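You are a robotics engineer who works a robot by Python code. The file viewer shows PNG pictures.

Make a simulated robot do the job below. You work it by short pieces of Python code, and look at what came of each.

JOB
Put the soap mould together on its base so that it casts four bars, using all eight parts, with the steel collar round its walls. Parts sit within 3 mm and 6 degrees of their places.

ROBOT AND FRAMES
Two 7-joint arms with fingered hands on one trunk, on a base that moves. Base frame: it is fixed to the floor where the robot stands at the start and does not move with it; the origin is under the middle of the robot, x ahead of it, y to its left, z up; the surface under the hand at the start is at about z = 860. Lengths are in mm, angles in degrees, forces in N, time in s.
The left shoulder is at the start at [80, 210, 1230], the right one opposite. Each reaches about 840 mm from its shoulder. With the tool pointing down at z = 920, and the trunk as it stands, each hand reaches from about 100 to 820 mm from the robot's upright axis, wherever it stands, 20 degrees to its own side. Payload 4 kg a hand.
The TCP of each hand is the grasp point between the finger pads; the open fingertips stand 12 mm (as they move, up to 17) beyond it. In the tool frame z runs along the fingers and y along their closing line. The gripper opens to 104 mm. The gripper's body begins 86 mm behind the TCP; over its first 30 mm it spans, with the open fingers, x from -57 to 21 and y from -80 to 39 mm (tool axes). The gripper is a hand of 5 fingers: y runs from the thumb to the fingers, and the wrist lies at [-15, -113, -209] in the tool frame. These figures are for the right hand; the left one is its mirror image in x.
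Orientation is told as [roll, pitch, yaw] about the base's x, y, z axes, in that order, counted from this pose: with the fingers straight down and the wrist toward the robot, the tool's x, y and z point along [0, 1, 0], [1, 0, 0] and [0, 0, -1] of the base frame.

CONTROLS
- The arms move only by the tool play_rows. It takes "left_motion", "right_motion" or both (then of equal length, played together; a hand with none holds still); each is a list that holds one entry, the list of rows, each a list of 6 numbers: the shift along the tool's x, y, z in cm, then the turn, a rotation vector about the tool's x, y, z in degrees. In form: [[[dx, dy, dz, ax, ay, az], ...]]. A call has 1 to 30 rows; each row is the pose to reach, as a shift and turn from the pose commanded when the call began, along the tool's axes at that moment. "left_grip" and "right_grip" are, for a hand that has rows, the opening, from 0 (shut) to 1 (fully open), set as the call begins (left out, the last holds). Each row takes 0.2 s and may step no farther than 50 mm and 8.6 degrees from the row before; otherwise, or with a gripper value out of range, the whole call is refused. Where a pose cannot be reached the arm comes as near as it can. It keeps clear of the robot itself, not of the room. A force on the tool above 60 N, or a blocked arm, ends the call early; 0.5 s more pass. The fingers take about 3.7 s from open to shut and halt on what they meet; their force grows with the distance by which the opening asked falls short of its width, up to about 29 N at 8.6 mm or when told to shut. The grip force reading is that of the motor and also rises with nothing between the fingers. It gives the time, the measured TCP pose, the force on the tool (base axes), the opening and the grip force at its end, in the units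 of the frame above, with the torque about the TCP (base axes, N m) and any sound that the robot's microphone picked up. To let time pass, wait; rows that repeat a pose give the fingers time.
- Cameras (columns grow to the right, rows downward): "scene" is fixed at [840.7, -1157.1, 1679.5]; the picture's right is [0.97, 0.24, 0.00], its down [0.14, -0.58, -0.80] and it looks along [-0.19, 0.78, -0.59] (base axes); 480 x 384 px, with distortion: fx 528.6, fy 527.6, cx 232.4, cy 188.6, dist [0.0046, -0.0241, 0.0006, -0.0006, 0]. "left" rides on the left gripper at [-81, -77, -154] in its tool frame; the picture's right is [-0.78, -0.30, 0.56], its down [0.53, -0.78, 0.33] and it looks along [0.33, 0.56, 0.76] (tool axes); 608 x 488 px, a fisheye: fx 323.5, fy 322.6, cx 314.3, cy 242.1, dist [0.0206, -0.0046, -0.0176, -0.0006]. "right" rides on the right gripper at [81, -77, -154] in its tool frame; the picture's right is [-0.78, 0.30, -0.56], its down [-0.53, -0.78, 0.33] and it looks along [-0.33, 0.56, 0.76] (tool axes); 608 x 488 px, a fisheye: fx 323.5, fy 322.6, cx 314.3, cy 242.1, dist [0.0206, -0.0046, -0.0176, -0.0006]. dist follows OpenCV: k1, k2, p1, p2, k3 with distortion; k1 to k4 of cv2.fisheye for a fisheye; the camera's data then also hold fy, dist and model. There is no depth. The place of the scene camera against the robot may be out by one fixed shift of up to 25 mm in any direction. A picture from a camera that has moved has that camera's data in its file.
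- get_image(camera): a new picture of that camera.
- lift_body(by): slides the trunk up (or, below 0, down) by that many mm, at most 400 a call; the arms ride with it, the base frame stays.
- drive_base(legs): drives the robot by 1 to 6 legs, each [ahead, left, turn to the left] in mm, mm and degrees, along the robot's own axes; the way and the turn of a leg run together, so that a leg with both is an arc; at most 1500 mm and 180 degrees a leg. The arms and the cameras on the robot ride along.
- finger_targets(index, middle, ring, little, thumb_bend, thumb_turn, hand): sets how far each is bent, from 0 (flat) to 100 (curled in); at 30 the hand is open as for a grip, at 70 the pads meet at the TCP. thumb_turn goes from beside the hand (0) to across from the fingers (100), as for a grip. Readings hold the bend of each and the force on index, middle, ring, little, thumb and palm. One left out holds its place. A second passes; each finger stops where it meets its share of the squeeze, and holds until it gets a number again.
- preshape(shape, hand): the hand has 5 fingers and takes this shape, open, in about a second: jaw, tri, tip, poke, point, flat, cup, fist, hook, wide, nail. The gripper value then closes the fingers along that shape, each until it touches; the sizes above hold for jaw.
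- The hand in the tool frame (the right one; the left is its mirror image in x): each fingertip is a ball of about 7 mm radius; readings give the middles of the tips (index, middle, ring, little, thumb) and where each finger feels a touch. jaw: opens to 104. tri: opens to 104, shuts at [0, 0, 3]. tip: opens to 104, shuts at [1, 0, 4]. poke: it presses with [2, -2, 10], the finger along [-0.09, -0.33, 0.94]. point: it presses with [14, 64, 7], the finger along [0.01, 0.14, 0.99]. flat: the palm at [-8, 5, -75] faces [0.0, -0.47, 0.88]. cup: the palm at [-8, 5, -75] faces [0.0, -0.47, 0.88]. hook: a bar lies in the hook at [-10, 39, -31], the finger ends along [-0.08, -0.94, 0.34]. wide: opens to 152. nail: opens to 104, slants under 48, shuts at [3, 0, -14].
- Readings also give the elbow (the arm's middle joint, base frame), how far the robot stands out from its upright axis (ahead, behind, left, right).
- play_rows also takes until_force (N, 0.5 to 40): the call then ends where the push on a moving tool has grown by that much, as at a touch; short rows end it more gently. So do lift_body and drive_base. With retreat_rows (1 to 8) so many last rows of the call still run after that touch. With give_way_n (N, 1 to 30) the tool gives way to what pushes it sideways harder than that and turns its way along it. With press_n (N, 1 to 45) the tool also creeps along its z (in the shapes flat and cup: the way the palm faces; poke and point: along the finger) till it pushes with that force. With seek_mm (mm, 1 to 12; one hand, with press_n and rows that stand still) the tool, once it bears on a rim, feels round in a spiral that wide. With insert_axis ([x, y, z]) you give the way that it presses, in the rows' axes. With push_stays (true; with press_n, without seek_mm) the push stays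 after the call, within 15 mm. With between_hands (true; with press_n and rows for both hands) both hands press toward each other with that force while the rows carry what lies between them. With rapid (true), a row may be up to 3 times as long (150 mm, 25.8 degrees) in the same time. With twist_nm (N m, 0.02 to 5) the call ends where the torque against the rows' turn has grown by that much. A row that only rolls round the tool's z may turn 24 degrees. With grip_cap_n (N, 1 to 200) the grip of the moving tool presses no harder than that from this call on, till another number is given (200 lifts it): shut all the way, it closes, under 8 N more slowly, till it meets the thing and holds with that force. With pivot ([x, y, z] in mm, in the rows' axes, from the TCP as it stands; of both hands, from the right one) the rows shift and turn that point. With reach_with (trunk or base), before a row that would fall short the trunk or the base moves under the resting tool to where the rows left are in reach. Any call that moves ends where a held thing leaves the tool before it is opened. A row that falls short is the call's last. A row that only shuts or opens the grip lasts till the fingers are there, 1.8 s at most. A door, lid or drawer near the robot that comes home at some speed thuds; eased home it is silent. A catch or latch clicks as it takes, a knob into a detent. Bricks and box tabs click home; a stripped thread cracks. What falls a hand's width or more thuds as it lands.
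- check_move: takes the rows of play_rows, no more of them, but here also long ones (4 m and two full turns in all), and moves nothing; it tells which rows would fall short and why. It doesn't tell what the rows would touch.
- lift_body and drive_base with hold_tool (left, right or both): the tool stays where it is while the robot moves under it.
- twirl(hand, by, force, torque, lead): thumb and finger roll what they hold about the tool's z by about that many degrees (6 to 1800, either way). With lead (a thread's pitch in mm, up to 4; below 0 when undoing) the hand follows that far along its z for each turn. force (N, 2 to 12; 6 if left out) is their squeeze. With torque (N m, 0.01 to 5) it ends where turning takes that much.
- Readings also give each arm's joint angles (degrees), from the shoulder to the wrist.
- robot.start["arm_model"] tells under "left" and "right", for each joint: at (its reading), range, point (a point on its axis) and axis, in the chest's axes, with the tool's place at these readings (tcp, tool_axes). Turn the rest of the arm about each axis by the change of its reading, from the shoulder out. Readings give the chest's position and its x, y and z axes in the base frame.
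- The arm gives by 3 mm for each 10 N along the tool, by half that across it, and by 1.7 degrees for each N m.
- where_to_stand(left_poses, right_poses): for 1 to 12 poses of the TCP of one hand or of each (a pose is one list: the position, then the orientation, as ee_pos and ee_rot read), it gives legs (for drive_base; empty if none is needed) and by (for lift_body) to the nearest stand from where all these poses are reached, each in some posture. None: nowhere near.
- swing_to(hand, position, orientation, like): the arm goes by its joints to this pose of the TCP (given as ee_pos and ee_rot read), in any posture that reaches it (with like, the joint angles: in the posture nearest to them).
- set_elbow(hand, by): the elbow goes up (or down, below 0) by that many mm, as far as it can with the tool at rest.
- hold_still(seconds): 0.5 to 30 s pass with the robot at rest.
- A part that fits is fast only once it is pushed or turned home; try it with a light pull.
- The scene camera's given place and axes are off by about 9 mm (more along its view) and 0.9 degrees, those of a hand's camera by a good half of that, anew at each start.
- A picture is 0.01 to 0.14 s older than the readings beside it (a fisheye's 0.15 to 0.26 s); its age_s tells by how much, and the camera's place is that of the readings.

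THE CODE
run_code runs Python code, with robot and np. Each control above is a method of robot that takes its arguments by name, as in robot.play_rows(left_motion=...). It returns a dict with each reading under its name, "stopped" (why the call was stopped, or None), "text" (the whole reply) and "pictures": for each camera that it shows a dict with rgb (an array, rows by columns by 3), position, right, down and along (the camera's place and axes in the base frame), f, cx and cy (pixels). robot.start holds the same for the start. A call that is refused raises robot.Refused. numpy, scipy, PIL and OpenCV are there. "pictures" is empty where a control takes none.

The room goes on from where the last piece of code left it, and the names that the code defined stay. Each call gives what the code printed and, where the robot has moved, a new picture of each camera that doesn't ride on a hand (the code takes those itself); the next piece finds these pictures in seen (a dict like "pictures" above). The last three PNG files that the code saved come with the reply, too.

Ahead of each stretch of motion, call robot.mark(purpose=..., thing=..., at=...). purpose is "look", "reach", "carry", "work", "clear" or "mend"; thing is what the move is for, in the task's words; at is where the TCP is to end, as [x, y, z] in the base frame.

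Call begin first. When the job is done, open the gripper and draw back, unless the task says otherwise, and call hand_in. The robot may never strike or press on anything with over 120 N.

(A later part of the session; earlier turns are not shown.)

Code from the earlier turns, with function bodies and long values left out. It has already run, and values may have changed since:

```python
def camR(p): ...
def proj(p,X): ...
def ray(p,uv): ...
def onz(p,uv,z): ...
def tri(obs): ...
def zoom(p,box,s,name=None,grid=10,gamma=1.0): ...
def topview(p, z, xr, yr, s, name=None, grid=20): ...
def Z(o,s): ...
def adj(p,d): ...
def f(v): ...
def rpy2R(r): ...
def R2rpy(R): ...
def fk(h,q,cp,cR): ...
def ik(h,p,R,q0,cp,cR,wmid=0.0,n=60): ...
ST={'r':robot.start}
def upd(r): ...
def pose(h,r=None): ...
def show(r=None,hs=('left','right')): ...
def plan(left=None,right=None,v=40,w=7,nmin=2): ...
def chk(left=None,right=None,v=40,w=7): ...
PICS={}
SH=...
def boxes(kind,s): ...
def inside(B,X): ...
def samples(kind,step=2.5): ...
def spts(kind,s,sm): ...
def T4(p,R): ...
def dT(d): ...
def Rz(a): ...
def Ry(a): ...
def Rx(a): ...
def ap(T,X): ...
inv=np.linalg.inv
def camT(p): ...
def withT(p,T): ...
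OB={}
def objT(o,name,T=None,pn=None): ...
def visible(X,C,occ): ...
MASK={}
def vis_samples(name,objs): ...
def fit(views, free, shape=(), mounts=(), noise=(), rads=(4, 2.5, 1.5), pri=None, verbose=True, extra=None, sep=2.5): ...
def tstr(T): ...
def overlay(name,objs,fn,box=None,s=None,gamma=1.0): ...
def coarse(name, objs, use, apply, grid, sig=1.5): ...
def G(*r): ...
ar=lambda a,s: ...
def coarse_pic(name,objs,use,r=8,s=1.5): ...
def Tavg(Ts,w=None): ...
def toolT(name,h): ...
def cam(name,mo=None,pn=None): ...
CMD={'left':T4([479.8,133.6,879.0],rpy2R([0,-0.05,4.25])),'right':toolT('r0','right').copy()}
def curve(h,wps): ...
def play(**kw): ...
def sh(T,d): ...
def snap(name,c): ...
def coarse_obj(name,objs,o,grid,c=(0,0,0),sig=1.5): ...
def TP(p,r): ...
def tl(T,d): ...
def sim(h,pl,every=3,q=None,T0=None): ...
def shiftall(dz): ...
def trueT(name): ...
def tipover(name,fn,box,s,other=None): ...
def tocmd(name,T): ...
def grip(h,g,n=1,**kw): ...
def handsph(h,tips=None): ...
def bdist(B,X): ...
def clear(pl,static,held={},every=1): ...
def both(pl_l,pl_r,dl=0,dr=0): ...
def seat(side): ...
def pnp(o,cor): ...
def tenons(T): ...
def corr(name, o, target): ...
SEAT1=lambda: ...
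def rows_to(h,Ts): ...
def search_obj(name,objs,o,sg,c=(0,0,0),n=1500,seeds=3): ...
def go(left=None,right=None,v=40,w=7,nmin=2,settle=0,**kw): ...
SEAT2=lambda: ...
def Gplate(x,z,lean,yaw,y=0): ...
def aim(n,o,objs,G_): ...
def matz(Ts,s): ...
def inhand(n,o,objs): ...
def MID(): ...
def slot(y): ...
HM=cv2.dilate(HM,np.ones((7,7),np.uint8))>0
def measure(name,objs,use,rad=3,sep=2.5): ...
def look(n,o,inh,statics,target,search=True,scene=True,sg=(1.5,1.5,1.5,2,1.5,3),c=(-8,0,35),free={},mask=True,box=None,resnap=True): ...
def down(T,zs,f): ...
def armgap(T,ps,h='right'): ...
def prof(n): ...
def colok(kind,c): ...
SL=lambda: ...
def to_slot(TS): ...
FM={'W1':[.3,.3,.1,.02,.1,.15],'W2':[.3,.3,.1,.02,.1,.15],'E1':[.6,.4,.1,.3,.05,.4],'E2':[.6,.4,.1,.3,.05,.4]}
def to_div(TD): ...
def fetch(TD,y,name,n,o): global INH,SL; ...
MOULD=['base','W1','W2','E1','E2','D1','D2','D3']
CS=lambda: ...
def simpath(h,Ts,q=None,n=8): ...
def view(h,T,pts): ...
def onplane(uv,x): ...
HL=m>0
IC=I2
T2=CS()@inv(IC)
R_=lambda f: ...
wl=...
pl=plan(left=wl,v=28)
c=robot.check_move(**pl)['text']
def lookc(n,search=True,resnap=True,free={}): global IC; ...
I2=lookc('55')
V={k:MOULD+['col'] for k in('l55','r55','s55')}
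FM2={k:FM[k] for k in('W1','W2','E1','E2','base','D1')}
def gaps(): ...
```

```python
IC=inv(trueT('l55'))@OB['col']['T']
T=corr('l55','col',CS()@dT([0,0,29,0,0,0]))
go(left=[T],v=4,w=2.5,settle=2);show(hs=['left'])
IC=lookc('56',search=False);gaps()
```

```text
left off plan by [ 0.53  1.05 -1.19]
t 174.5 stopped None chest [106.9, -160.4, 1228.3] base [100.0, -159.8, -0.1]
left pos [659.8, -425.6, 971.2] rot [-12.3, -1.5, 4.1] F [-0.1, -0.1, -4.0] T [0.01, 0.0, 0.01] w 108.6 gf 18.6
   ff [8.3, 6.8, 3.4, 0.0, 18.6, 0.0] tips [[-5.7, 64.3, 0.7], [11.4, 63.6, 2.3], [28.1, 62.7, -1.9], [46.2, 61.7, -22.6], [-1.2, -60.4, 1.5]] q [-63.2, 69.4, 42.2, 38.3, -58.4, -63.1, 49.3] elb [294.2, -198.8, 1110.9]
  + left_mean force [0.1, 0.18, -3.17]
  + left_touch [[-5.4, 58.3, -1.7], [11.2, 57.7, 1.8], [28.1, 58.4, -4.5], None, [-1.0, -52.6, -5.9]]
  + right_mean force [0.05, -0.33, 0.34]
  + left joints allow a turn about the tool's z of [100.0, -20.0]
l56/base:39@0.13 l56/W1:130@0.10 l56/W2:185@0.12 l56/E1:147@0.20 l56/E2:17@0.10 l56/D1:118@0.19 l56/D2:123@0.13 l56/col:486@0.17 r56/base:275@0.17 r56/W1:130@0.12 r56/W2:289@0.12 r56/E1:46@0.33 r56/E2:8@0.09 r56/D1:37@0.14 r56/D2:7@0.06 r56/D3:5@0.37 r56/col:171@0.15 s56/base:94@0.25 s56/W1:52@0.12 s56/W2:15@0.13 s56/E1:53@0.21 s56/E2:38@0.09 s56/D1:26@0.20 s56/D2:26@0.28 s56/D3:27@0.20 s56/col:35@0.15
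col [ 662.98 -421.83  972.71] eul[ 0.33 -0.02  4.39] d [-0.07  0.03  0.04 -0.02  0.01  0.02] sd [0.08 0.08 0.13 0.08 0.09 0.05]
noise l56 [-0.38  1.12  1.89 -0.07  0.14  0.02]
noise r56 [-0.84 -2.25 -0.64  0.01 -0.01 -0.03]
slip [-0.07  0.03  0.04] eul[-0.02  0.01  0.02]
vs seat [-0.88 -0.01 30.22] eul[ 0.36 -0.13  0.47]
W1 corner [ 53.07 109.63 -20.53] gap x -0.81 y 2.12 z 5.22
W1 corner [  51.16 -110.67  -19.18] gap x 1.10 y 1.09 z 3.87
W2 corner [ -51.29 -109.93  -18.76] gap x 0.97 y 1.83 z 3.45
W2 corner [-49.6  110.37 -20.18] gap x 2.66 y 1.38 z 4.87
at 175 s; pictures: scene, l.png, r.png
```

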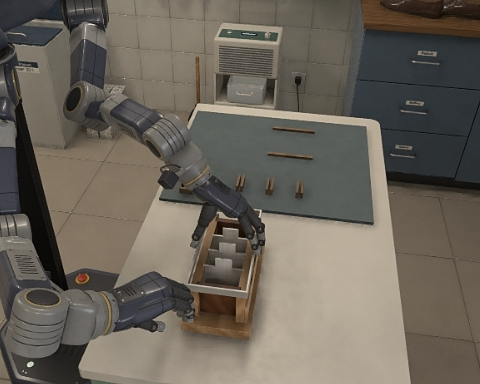

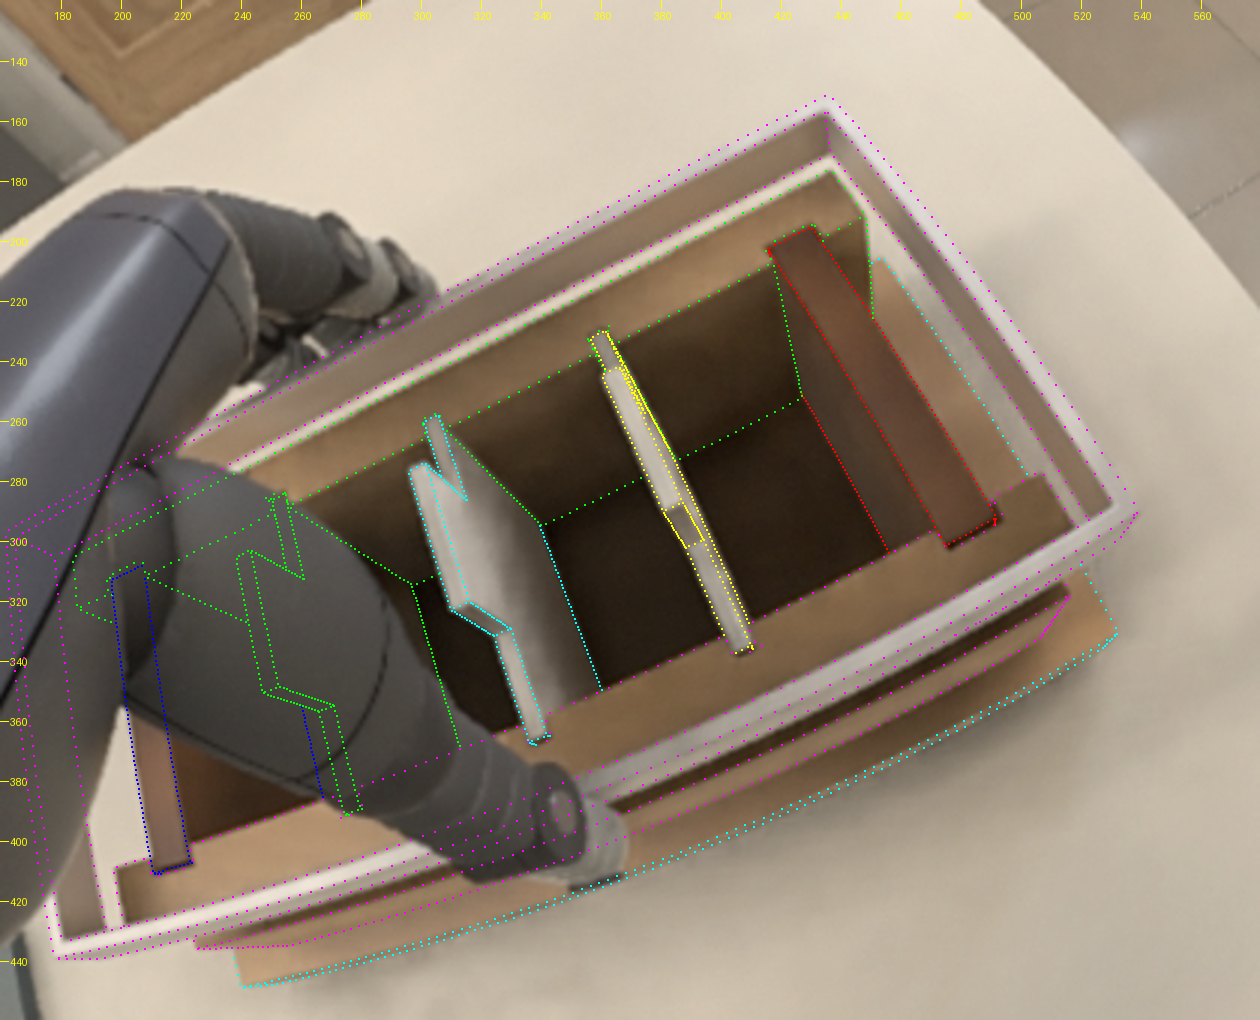

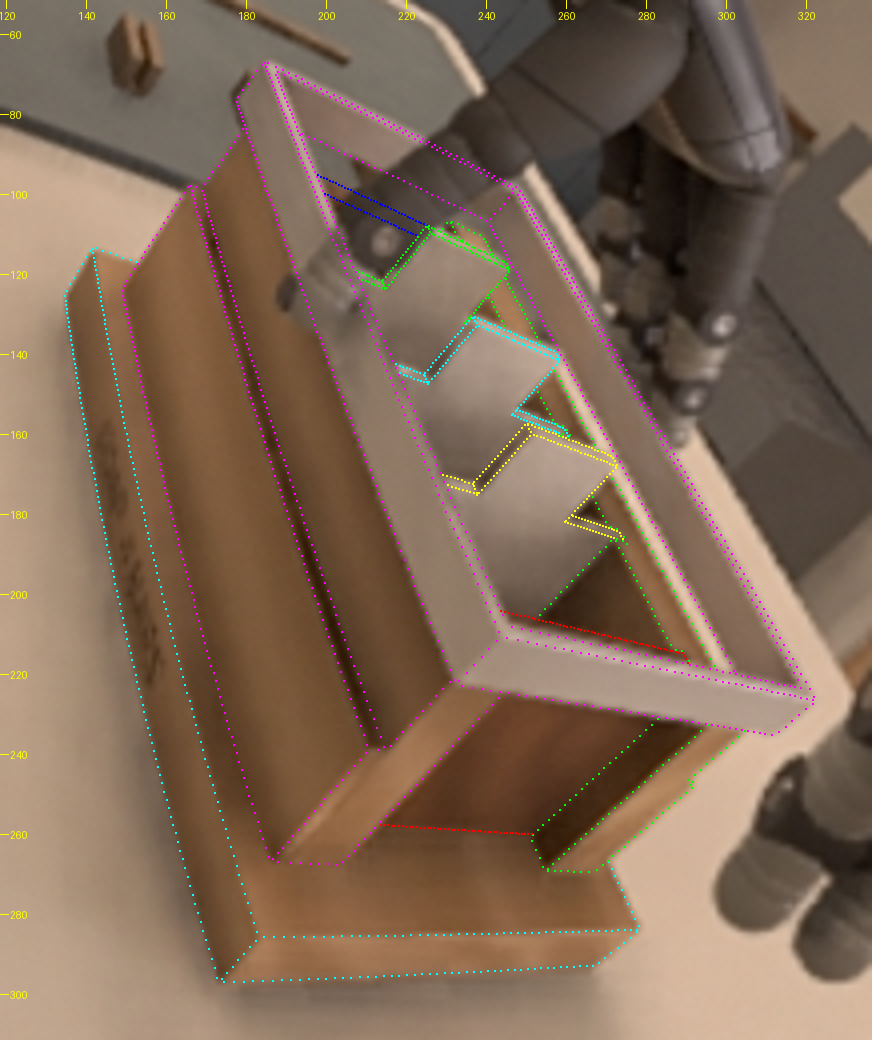

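```python
T=corr('l56','col',CS()@dT([-0.2,0,27.6,0.3,0,0.1]))
go(left=[T],v=4,w=2.5,settle=2);show(hs=['left'])
IC=lookc('57',search=False);gaps()
```

```text
left off plan by [ 0.83  0.18 -3.33]
t 175.4 stopped None chest [106.9, -160.4, 1228.3] base [100.0, -159.8, -0.1]
left pos [660.8, -426.3, 966.3] rot [-12.7, -0.8, 3.5] F [0.5, 0.4, -4.0] T [-0.05, 0.02, -0.01] w 108.6 gf 18.4
   ff [8.2, 6.9, 3.5, 0.1, 18.7, 0.0] tips [[-5.7, 64.3, 0.7], [11.4, 63.6, 2.3], [28.1, 62.7, -1.9], [46.2, 61.7, -22.6], [-1.2, -60.4, 1.5]] q [-63.0, 69.3, 42.6, 38.2, -57.6, -62.5, 48.6] elb [296.7, -197.9, 1108.4]
  + left_mean force [-0.3, -0.21, -3.26]
  + left_touch [[-6.5, 58.5, -2.1], [10.6, 57.6, 2.6], [28.0, 57.7, -5.2], None, [-1.2, -52.9, -6.2]]
  + right_mean force [-0.64, 0.04, 0.08]
  + left joints allow a turn about the tool's z of [100.0, -20.0]
l57/base:39@0.11 l57/W1:65@0.11 l57/W2:186@0.12 l57/E1:148@0.21 l57/E2:19@0.33 l57/D1:65@0.14 l57/D2:122@0.15 l57/col:412@0.18 r57/base:277@0.17 r57/W1:76@0.12 r57/W2:276@0.14 r57/E1:78@0.26 r57/E2:16@0.11 r57/D1:37@0.11 r57/D2:7@0.10 r57/D3:5@0.36 r57/col:118@0.19 s57/base:94@0.25 s57/W1:50@0.12 s57/W2:15@0.10 s57/E1:51@0.23 s57/E2:36@0.10 s57/D1:26@0.20 s57/D2:26@0.18 s57/D3:27@0.19 s57/col:35@0.42
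col [ 663.33 -422.36  969.9 ] eul[-0.45  0.86  3.82] d [-0.04  0.28 -0.1  -0.29  0.39 -0.07] sd [0.08 0.09 0.17 0.1  0.12 0.05]
noise l57 [-0.4   0.68  0.94 -0.07 -0.05 -0.03]
noise r57 [-0.81 -2.18 -0.47  0.01  0.01 -0.02]
slip [-0.04  0.28 -0.06] eul[-0.28  0.4  -0.07]
vs seat [-0.56 -0.57 27.42] eul[-0.42  0.75 -0.09]
W1 corner [ 51.92 110.95 -15.43] gap x 0.34 y 0.80 z 0.12
W1 corner [  52.2  -109.35  -17.08] gap x 0.06 y 2.41 z 1.77
W2 corner [ -50.25 -109.62  -18.22] gap x 2.01 y 2.13 z 2.91
W2 corner [-50.75 110.68 -16.65] gap x 1.52 y 1.07 z 1.34
at 175 s; pictures: scene, l.png, r.png
```

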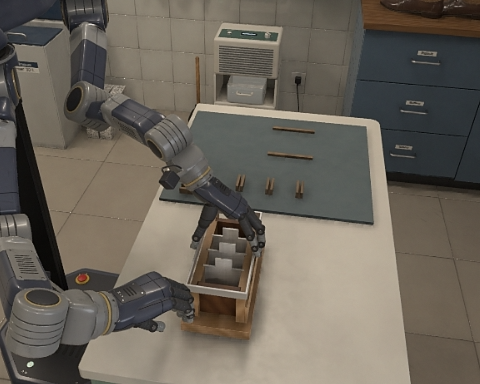

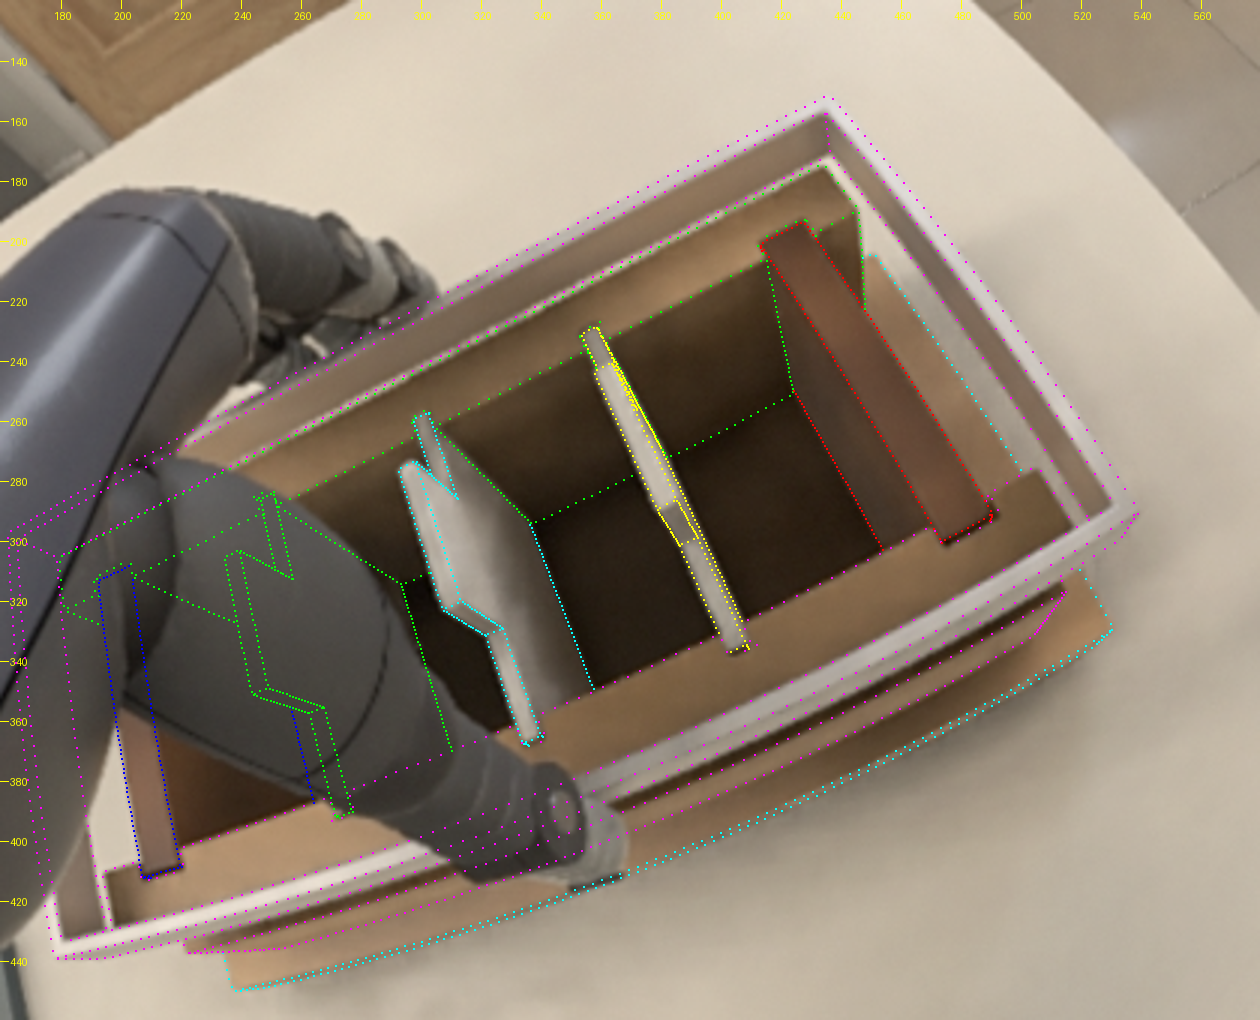

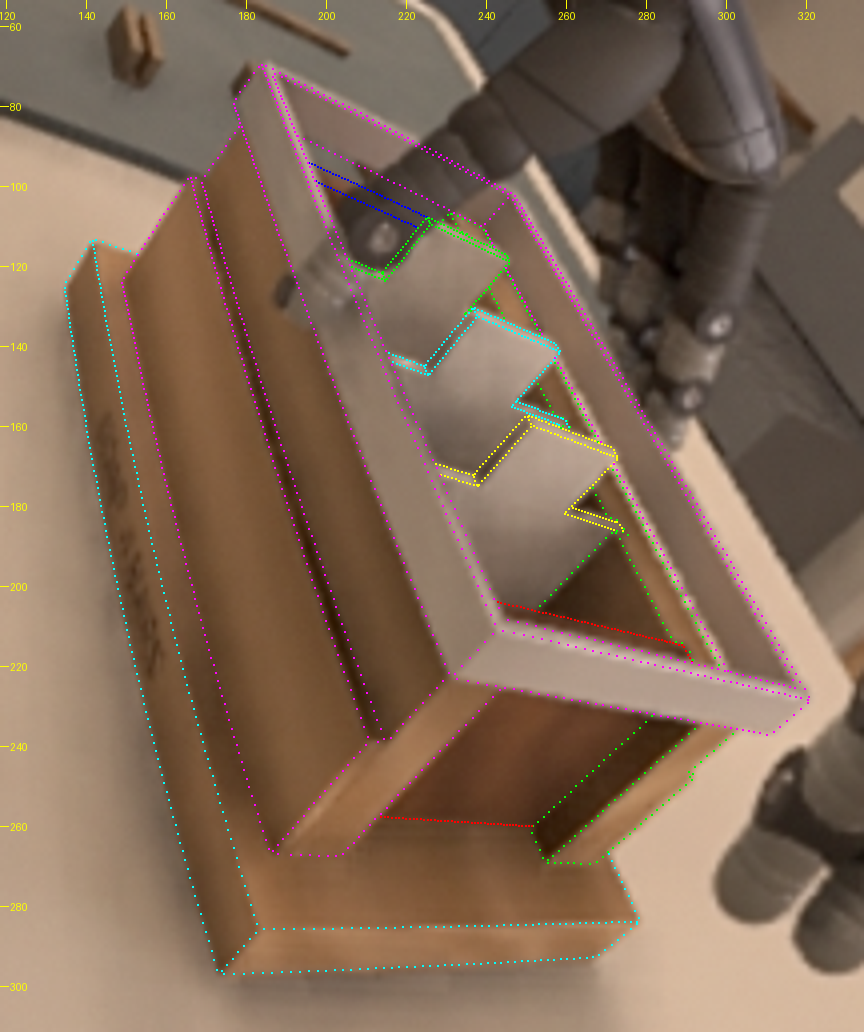

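```python
C_=CS()[:3,:3]
Ts=[sh(CMD['left'],C_@np.array([.7,.5,-z])) for z in(0.2,1.2,2.6,4.5,7,10,14,18,21.5,24.5,26.5,28,29.5,31)]
robot.mark(purpose='work',thing='steel collar, down onto the wall ledges',at=sh(CMD['left'],[.7,.5,-27.5])[:3,3].round().tolist())
play(**rows_to('left',Ts),until_force=2.5);show(hs=['left'])
I2=lookc('58',search=True);gaps()
```

```text
left reset; off plan by [1.03 0.73 3.69]
STOPPED stopped in row 14 (left hand): the force on the tool changed by as much as was asked; the commanded pose now lies on the row's line, as far along as the tool got
t 178.7 stopped stopped in row 14 (left hand): the force on the tool changed by as much as was asked; the commanded pose now lies on the row's line, as far along as the tool got chest [106.6, -160.3, 1228.4] base [100.0, -159.8, -0.1]
left pos [661.7, -425.2, 941.9] rot [-12.9, -1.2, 3.6] F [-0.3, 0.5, -2.1] T [-0.02, -0.1, -0.02] w 108.6 gf 18.5
   ff [8.8, 6.9, 3.3, 0.0, 18.7, 0.0] tips [[-6.5, 64.1, 0.4], [11.4, 63.6, 2.3], [28.1, 62.7, -1.9], [46.2, 61.7, -22.6], [-1.5, -59.7, 0.8]] q [-62.7, 67.6, 44.2, 36.3, -59.1, -59.0, 50.3] elb [296.3, -195.7, 1101.9]
  + left_touch [[-5.7, 58.4, -2.2], [11.5, 57.8, 1.7], [28.3, 58.0, -4.8], None, [-0.8, -53.3, -6.6]]
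  + left joints allow a turn about the tool's z of [90.0, -20.0]
  + stopped in row 14 (left hand) the force on the tool changed by as much as was asked; the commanded pose now lies on the row's line, as far along as the tool got
l58/base:8@0.20 l58/W1:85@0.13 l58/W2:214@0.17 l58/E1:117@0.23 l58/E2:4@0.24 l58/D1:109@0.22 l58/D2:131@0.29 l58/D3:1@1.15 l58/col:152@0.40 r58/base:281@0.14 r58/W1:113@0.10 r58/W2:272@0.14 r58/E1:144@0.32 r58/E2:56@0.09 r58/D1:37@0.10 r58/D2:7@0.04 r58/D3:5@0.09 r58/col:147@0.45 s58/base:97@0.19 s58/W1:34@0.08 s58/W2:36@0.20 s58/E1:107@0.22 s58/E2:5@0.62 s58/D1:26@0.21 s58/D2:26@0.41 s58/D3:27@0.10 s58/col:31@0.18
col [ 665.87 -422.04  943.86] eul[0.17 1.37 2.96] d [ 0.17 -1.25  0.85  1.73 -0.02  0.23] sd [0.12 0.1  0.42 0.19 0.35 0.08]
noise l58 [-0.6   1.04  1.68 -0.16  0.15  0.  ]
noise r58 [-0.72 -2.01 -0.75  0.09  0.04  0.  ]
slip [ 1.53 -0.38  0.26] eul[ 0.54  0.84 -0.98]
vs seat [ 2.05 -0.4   1.38] eul[ 0.2   1.26 -0.96]
W1 corner [ 47.23 111.43   9.76] gap x 5.04 y 0.33 z -25.07
W1 corner [  50.79 -108.85   10.58] gap x 1.47 y 2.90 z -25.89
W2 corner [ -51.63 -110.67    8.53] gap x 0.63 y 1.08 z -23.84
W2 corner [-55.41 109.6    7.64] gap x -3.15 y 2.15 z -22.95
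at 179 s; pictures: scene, l.png, r.png
```

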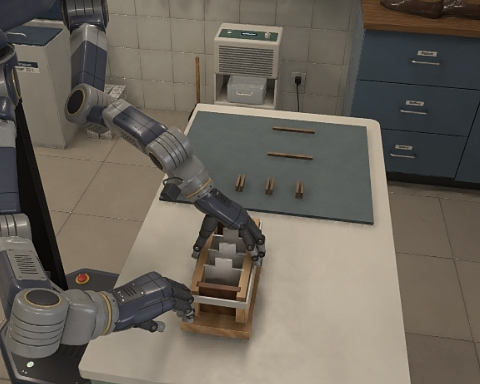

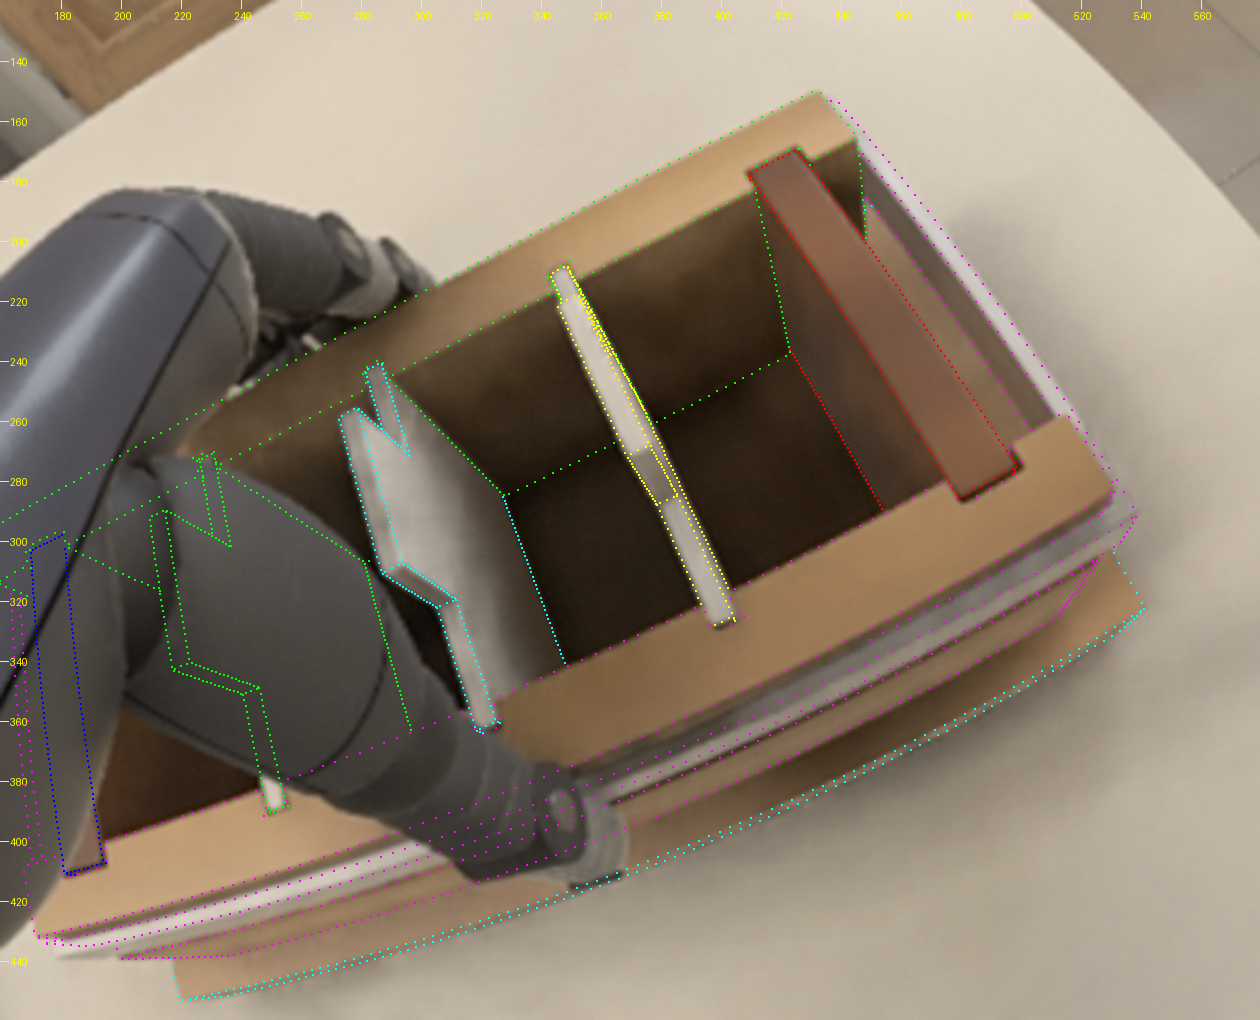

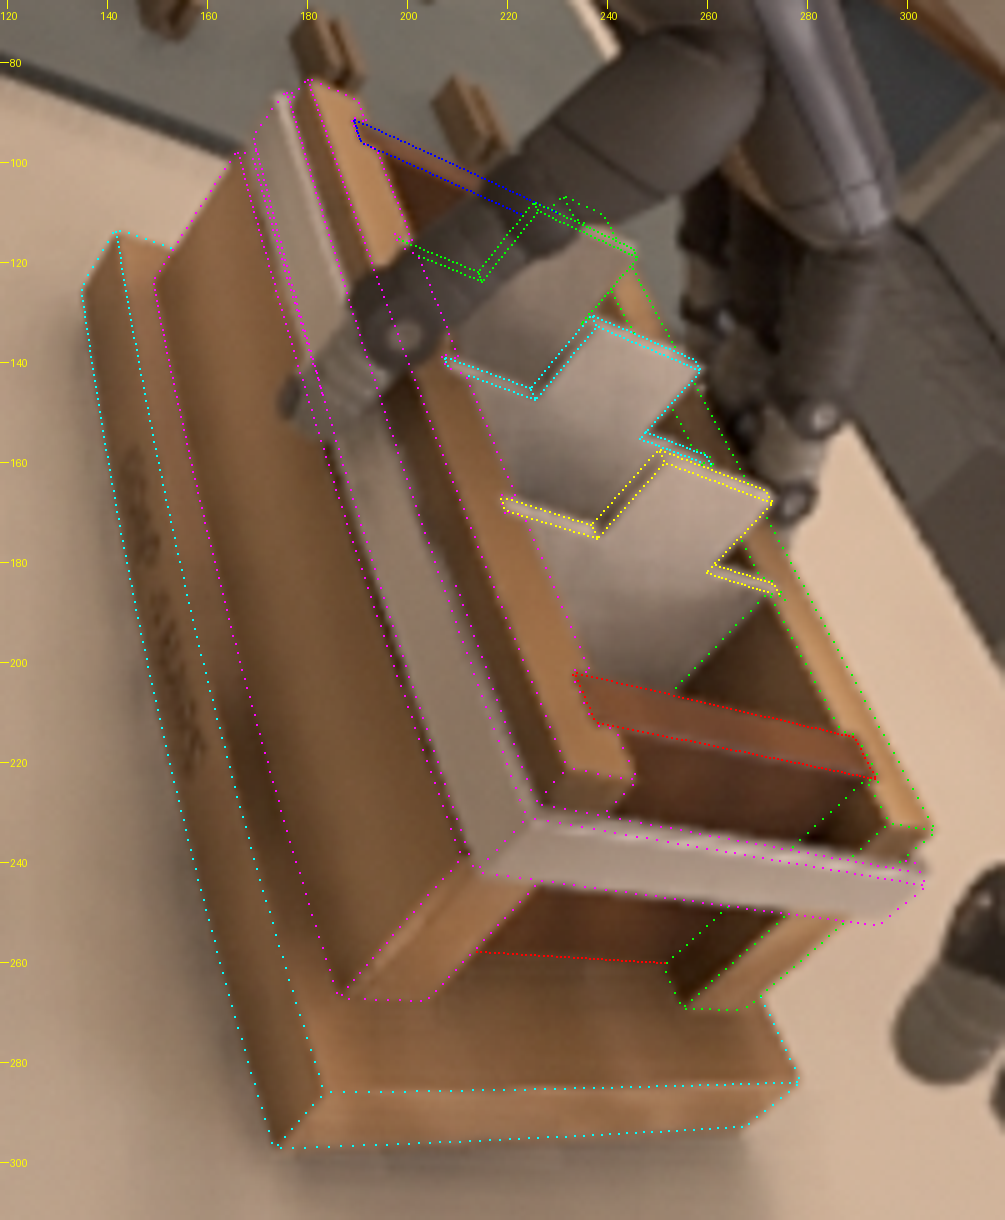

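```python
robot.mark(purpose='clear',thing='steel collar',at=(CMD['left'][:3,3]+[-40,170,110]).round().tolist())
grip('left',131/152,n=2);show(hs=['left'])
def still(n,free,resnap=True,cams=('left','right','scene'),mask=None):
    ks=[c[0]+n for c in cams]
    for k,c in zip(ks,cams):
        if resnap:snap(k,c)
        if c=='left':MASK[k]=MASK['l51']|HL
        if c=='right':MASK[k]=HM
    hk=[k for k in ks if k[0]!='s']
    for k in hk:coarse_pic(k,MOULD+['col'],MOULD,5,1);fit({k:MOULD+['-col']},{},noise=[k],rads=(3,2),verbose=False)
    fit({k:MOULD+['col'] for k in ks},free,noise=hk,rads=(2.5,2,1.5))
    print('collar vs seat',tstr(inv(CS())@OB['col']['T']))
OB['col']['T']=CS()
still('59',{'col':[.6,.8,2,1,1,.3]});gaps()
zoom(PICS['r59'],(125,70,325,305),5,'r.png',20,.8);overlay('l59',MOULD+['col'],'l.png',(160,120,580,460),3,gamma=.8)
```

```text
left off plan by [ 0.  -0.1  0.2]
t 180.1 stopped None chest [106.4, -160.1, 1228.5] base [100.0, -159.8, -0.1]
left pos [661.7, -425.3, 942.1] rot [-12.8, -0.9, 3.4] F [-0.3, 0.7, -0.9] T [0.0, -0.02, 0.01] w 131.8 gf 0.0
   ff [0.0, 0.0, 0.1, 0.1, 0.1, 0.1] tips [[-5.9, 71.9, -6.2], [11.1, 72.9, -5.3], [28.4, 72.4, -8.1], [43.7, 68.7, -27.0], [0.2, -73.5, -6.7]] q [-62.6, 67.7, 44.3, 36.0, -59.1, -59.1, 50.3] elb [294.1, -193.9, 1101.8]
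  + left_mean force [-0.1, -0.14, -0.53]
  + right_mean force [-0.25, 0.19, -0.05]
  + left joints allow a turn about the tool's z of [90.0, -20.0]
l59/base:9@0.15 l59/W1:98@0.12 l59/W2:168@0.09 l59/E1:114@0.23 l59/E2:5@0.40 l59/D1:95@0.16 l59/D2:130@0.16 l59/D3:1@1.46 l59/col:166@0.21 r59/base:285@0.13 r59/W1:122@0.11 r59/W2:222@0.13 r59/E1:144@0.35 r59/E2:32@0.05 r59/D1:37@0.11 r59/D2:7@0.03 r59/D3:5@0.06 r59/col:114@0.36 s59/base:92@0.24 s59/W1:43@0.10 s59/W2:23@0.10 s59/E1:107@0.20 s59/E2:5@0.50 s59/D1:26@0.20 s59/D2:26@0.30 s59/D3:27@0.30 s59/col:32@0.29
col [ 664.43 -421.91  943.03] eul[-0.27  0.36  3.88] d [ 0.62 -0.17  0.55 -0.23  0.24 -0.04] sd [0.12 0.1  0.61 0.31 0.3  0.07]
noise l59 [-0.43  1.01  1.39 -0.1   0.07 -0.11]
noise r59 [-0.82 -1.96 -0.92  0.1   0.06 -0.  ]
collar vs seat [ 0.62 -0.17  0.55] eul[-0.23  0.24 -0.04]
W1 corner [ 50.6  110.35  10.61] gap x 1.66 y 1.41 z -25.92
W1 corner [  50.64 -109.96    9.68] gap x 1.63 y 1.79 z -24.99
W2 corner [ -51.82 -110.13    9.44] gap x 0.44 y 1.62 z -24.75
W2 corner [-52.08 110.18  10.29] gap x 0.19 y 1.58 z -25.60
at 180 s; pictures: scene, r.png, l.png
```

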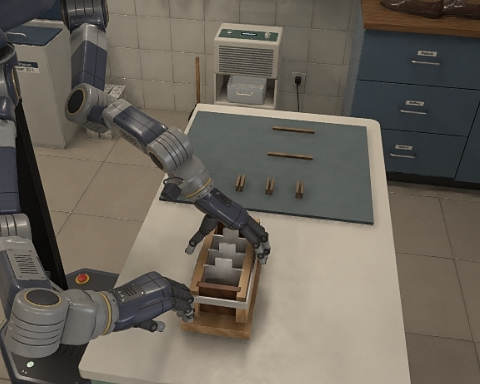

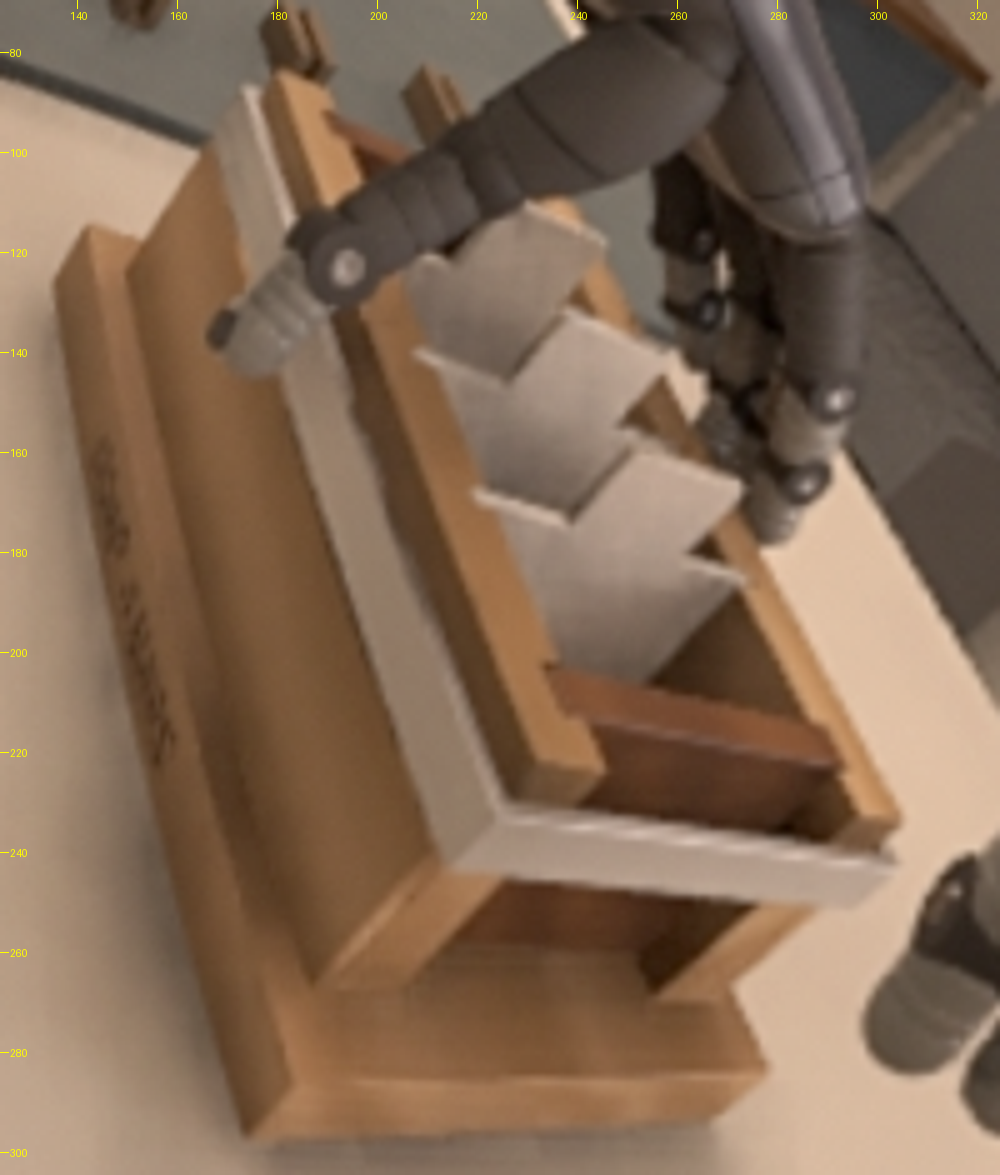

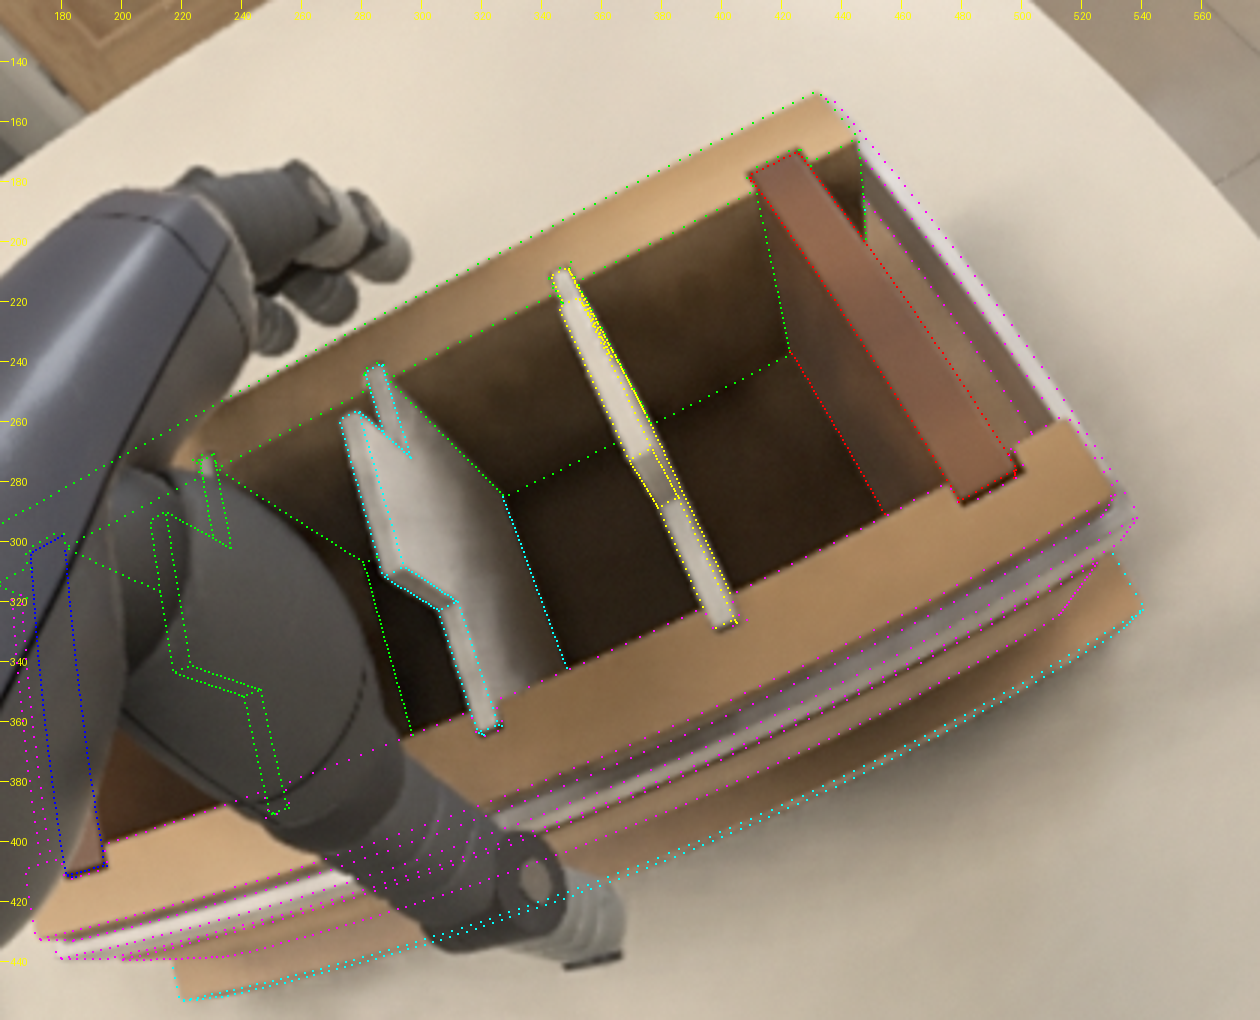

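```python
TL=TP([600,-230,1060],[-5,-5,0]);TR=sh(CMD['right'],[-35,-45,45])
wl=[sh(CMD['left'],[0,0,35]),sh(CMD['left'],[-4,25,85]),TL]
pl=plan(left=wl,right=[TR],v=30);clear(pl,MOULD+['col'],{},1);c=robot.check_move(**pl)['text'];print(c);assert c.startswith('every row')
robot.mark(purpose='clear',thing='finished soap mould',at=TL[:3,3].round().tolist())
go(left=wl,right=[TR],v=30,settle=2,right_grip=0.85);show()
FF={k:[1.5,1.5,1.5,1,1,1] for k in MOULD[1:]+['col']}
still('60',FF,cams=('right','scene'))
B=inv(OB['base']['T'])
for k in MOULD[1:]+['col']:print(k,'on base',tstr(B@OB[k]['T']))
p,res=vis_samples('r60',MOULD);U=np.vstack([r[1] for r in res.values()]);bx=(int(U[:,0].min())-15,int(U[:,1].min())-15,int(U[:,0].max())+15,int(U[:,1].max())+15)
zoom(PICS['r60'],bx,5,'r.png',0,.8);zoom(PICS['s60'],(140,95,390,350),4,'s.png',0,.9)
snap('l60','left');zoom(PICS['l60'],(0,0,608,488),2,'l.png',0,.9)
```

```text
0: L[ 662. -425.  949.] R[ 614. -631.  996.] hands 121 | left-col 9 | right-W2 83
1: L[ 661. -423.  969.] R[ 611. -634. 1000.] hands 132 | left-W1 19 | right-W2 87
2: L[ 660. -416.  996.] R[ 607. -639. 1005.] hands 153 | left-W1 41 | right-W2 94
3: L[ 655. -397. 1015.] R[ 604. -644. 1009.] hands 179 | left-W1 59 | right-W2 101
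4: L[ 647. -371. 1025.] R[ 600. -649. 1014.] hands 206 | left-D3 66 | right-W2 108
5: L[ 639. -345. 1034.] R[ 596. -654. 1019.] hands 232 | left-D3 74 | right-W2 115
6: L[ 630. -319. 1041.] R[ 592. -658. 1024.] hands 259 | left-W1 87 | right-W2 122
7: L[ 621. -293. 1047.] R[ 589. -663. 1029.] hands 286 | left-W1 98 | right-W2 130
8: L[ 613. -270. 1052.] R[ 585. -668. 1033.] hands 310 | left-W1 109 | right-W2 136
9: L[ 607. -251. 1056.] R[ 583. -671. 1036.] hands 330 | left-W1 120 | right-W2 142
10: L[ 603. -238. 1058.] R[ 581. -673. 1039.] hands 343 | left-W1 129 | right-W2 145
11: L[ 600. -231. 1060.] R[ 580. -675. 1040.] hands 350 | left-W1 134 | right-W2 147
12: L[ 600. -230. 1060.] R[ 580. -675. 1040.] hands 351 | left-W1 135 | right-W2 147
every row is in reach
left fingertips at the last pose, as now bent (base frame): [[671.0, -236.0, 1073.0], [672.0, -219.0, 1070.0], [672.0, -202.0, 1072.0], [666.0, -185.0, 1089.0], [526.0, -230.0, 1061.0]]
right fingertips at the last pose, as now bent (base frame): [[585.0, -657.0, 1044.0], [598.0, -667.0, 1045.0], [611.0, -679.0, 1050.0], [619.0, -689.0, 1063.0], [570.0, -688.0, 1030.0]]
left off plan by [-1.6  0.4  0.3]
right off plan by [-1.53 -1.97  0.73]
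t 183.2 stopped None chest [105.6, -161.7, 1229.0] base [100.0, -159.8, -0.1]
left pos [598.4, -229.6, 1060.3] rot [-5.1, -4.7, 0.1] F [-0.3, 1.0, -0.4] T [-0.02, 0.03, 0.0] w 131.8 gf 0.1
   ff [0.0, 0.0, 0.1, 0.0, 0.1, 0.0] tips [[-5.9, 71.9, -6.2], [11.1, 72.9, -5.3], [28.4, 72.4, -8.1], [42.9, 68.0, -28.4], [0.2, -73.5, -6.7]] q [-73.5, 58.6, 46.8, 94.8, -52.0, -86.6, 6.8] elb [240.0, -189.4, 1060.1]
right pos [578.2, -676.7, 1040.9] rot [-5.1, -24.7, 55.2] F [0.0, 0.8, -0.6] T [-0.02, -0.01, 0.01] w 88.7 gf 0.0
   ff [0.1, 0.0, 0.0, 0.1, 0.0, 0.0] tips [[6.5, 51.8, 4.7], [-10.4, 51.3, 4.3], [-28.0, 51.0, 1.0], [-43.3, 51.9, -15.6], [0.0, -52.8, 3.4]] q [64.7, 64.1, -15.7, 44.1, 80.3, -109.5, -86.3] elb [290.4, -607.4, 1079.4]
  + left_mean force [-0.25, -0.36, -0.15]
  + right_mean force [-0.33, 0.06, 0.36]
  + left joints allow a turn about the tool's z of [90.0, -110.0]
  + right joints allow a turn about the tool's z of [150.0, -20.0]
r60/base:236@0.12 r60/W1:124@0.06 r60/W2:259@0.05 r60/E1:141@0.26 r60/E2:76@0.08 r60/D1:7@0.09 r60/D2:6@0.05 r60/D3:7@0.03 r60/col:40@0.14 s60/base:111@0.22 s60/W1:34@0.10 s60/W2:43@0.12 s60/E1:107@0.12 s60/E2:54@0.06 s60/D1:26@0.25 s60/D2:26@0.33 s60/D3:27@0.29 s60/col:36@0.14
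W1 [ 699.   -419.2   882.65] eul[  -0.11   -0.   -176.13] d [ 0.16 -0.16 -0.1  -0.13 -0.08 -0.02] sd [0.74 0.56 0.48 0.25 0.63 0.33]
W2 [ 628.45 -424.24  882.84] eul[ 0.05 -0.02  3.85] d [ 0.26  0.07 -0.21  0.1  -0.33 -0.1 ] sd [0.49 0.63 0.51 0.2  0.34 0.19]
E1 [ 670.26 -513.63  882.73] eul[ 0.36 -0.22  3.95] d [ 0.   -0.16 -0.14  0.23 -0.26  0.29] sd [1.5  0.9  1.1  0.41 0.77 0.74]
E2 [ 657.17 -329.56  882.36] eul[ 0.18 -0.12  3.36] d [ 0.    0.04 -0.42 -0.02 -0.18  0.16] sd [1.5  1.2  0.81 0.79 0.73 0.89]
D1 [ 667.05 -464.5   882.91] eul[-0.09  0.06  3.58] d [ 0.04  0.1  -0.   -0.07  0.02  0.05] sd [1.06 1.12 1.5  0.79 0.74 0.99]
D2 [ 664.23 -421.31  882.91] eul[-0.16  0.14  3.75] d [ 0.17  0.22 -0.   -0.14  0.09  0.06] sd [1.07 1.17 1.5  0.81 0.75 0.99]
D3 [ 660.91 -378.52  882.87] eul[-0.04  0.23  3.56] d [ 0.33  0.12 -0.   -0.08  0.19  0.05] sd [1.06 1.16 1.5  0.81 0.75 0.99]
col [ 664.29 -422.    942.89] eul[-0.15  0.16  3.8 ] d [-0.14 -0.08 -0.15  0.12 -0.2  -0.08] sd [1.26 0.85 1.23 0.72 0.62 0.41]
noise r60 [-1.4  -1.07 -0.47  0.03 -0.01  0.01]
collar vs seat [ 0.56 -0.23  0.43] eul[-0.23  0.17 -0.06]
W1 on base [35.64 -0.22  0.07] eul[ -0.01   0.04 179.93]
W2 on base [-35.09  -0.4    0.21] eul[-0.05 -0.06 -0.09]
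E1 on base [  0.47 -92.45   0.29] eul[ 0.26 -0.26  0.01]
E2 on base [ 0.08 92.08 -0.41] eul[ 0.08 -0.16 -0.59]
D1 on base [  0.65 -43.22   0.38] eul[-0.19  0.02 -0.37]
D2 on base [0.8  0.06 0.3 ] eul[-0.26  0.1  -0.2 ]
D3 on base [ 0.44 42.98  0.19] eul[-0.14  0.19 -0.38]
col on base [ 0.78 -0.53 60.28] eul[-0.25  0.12 -0.15]
at 183 s; pictures: scene, r.png, s.png, l.png
```

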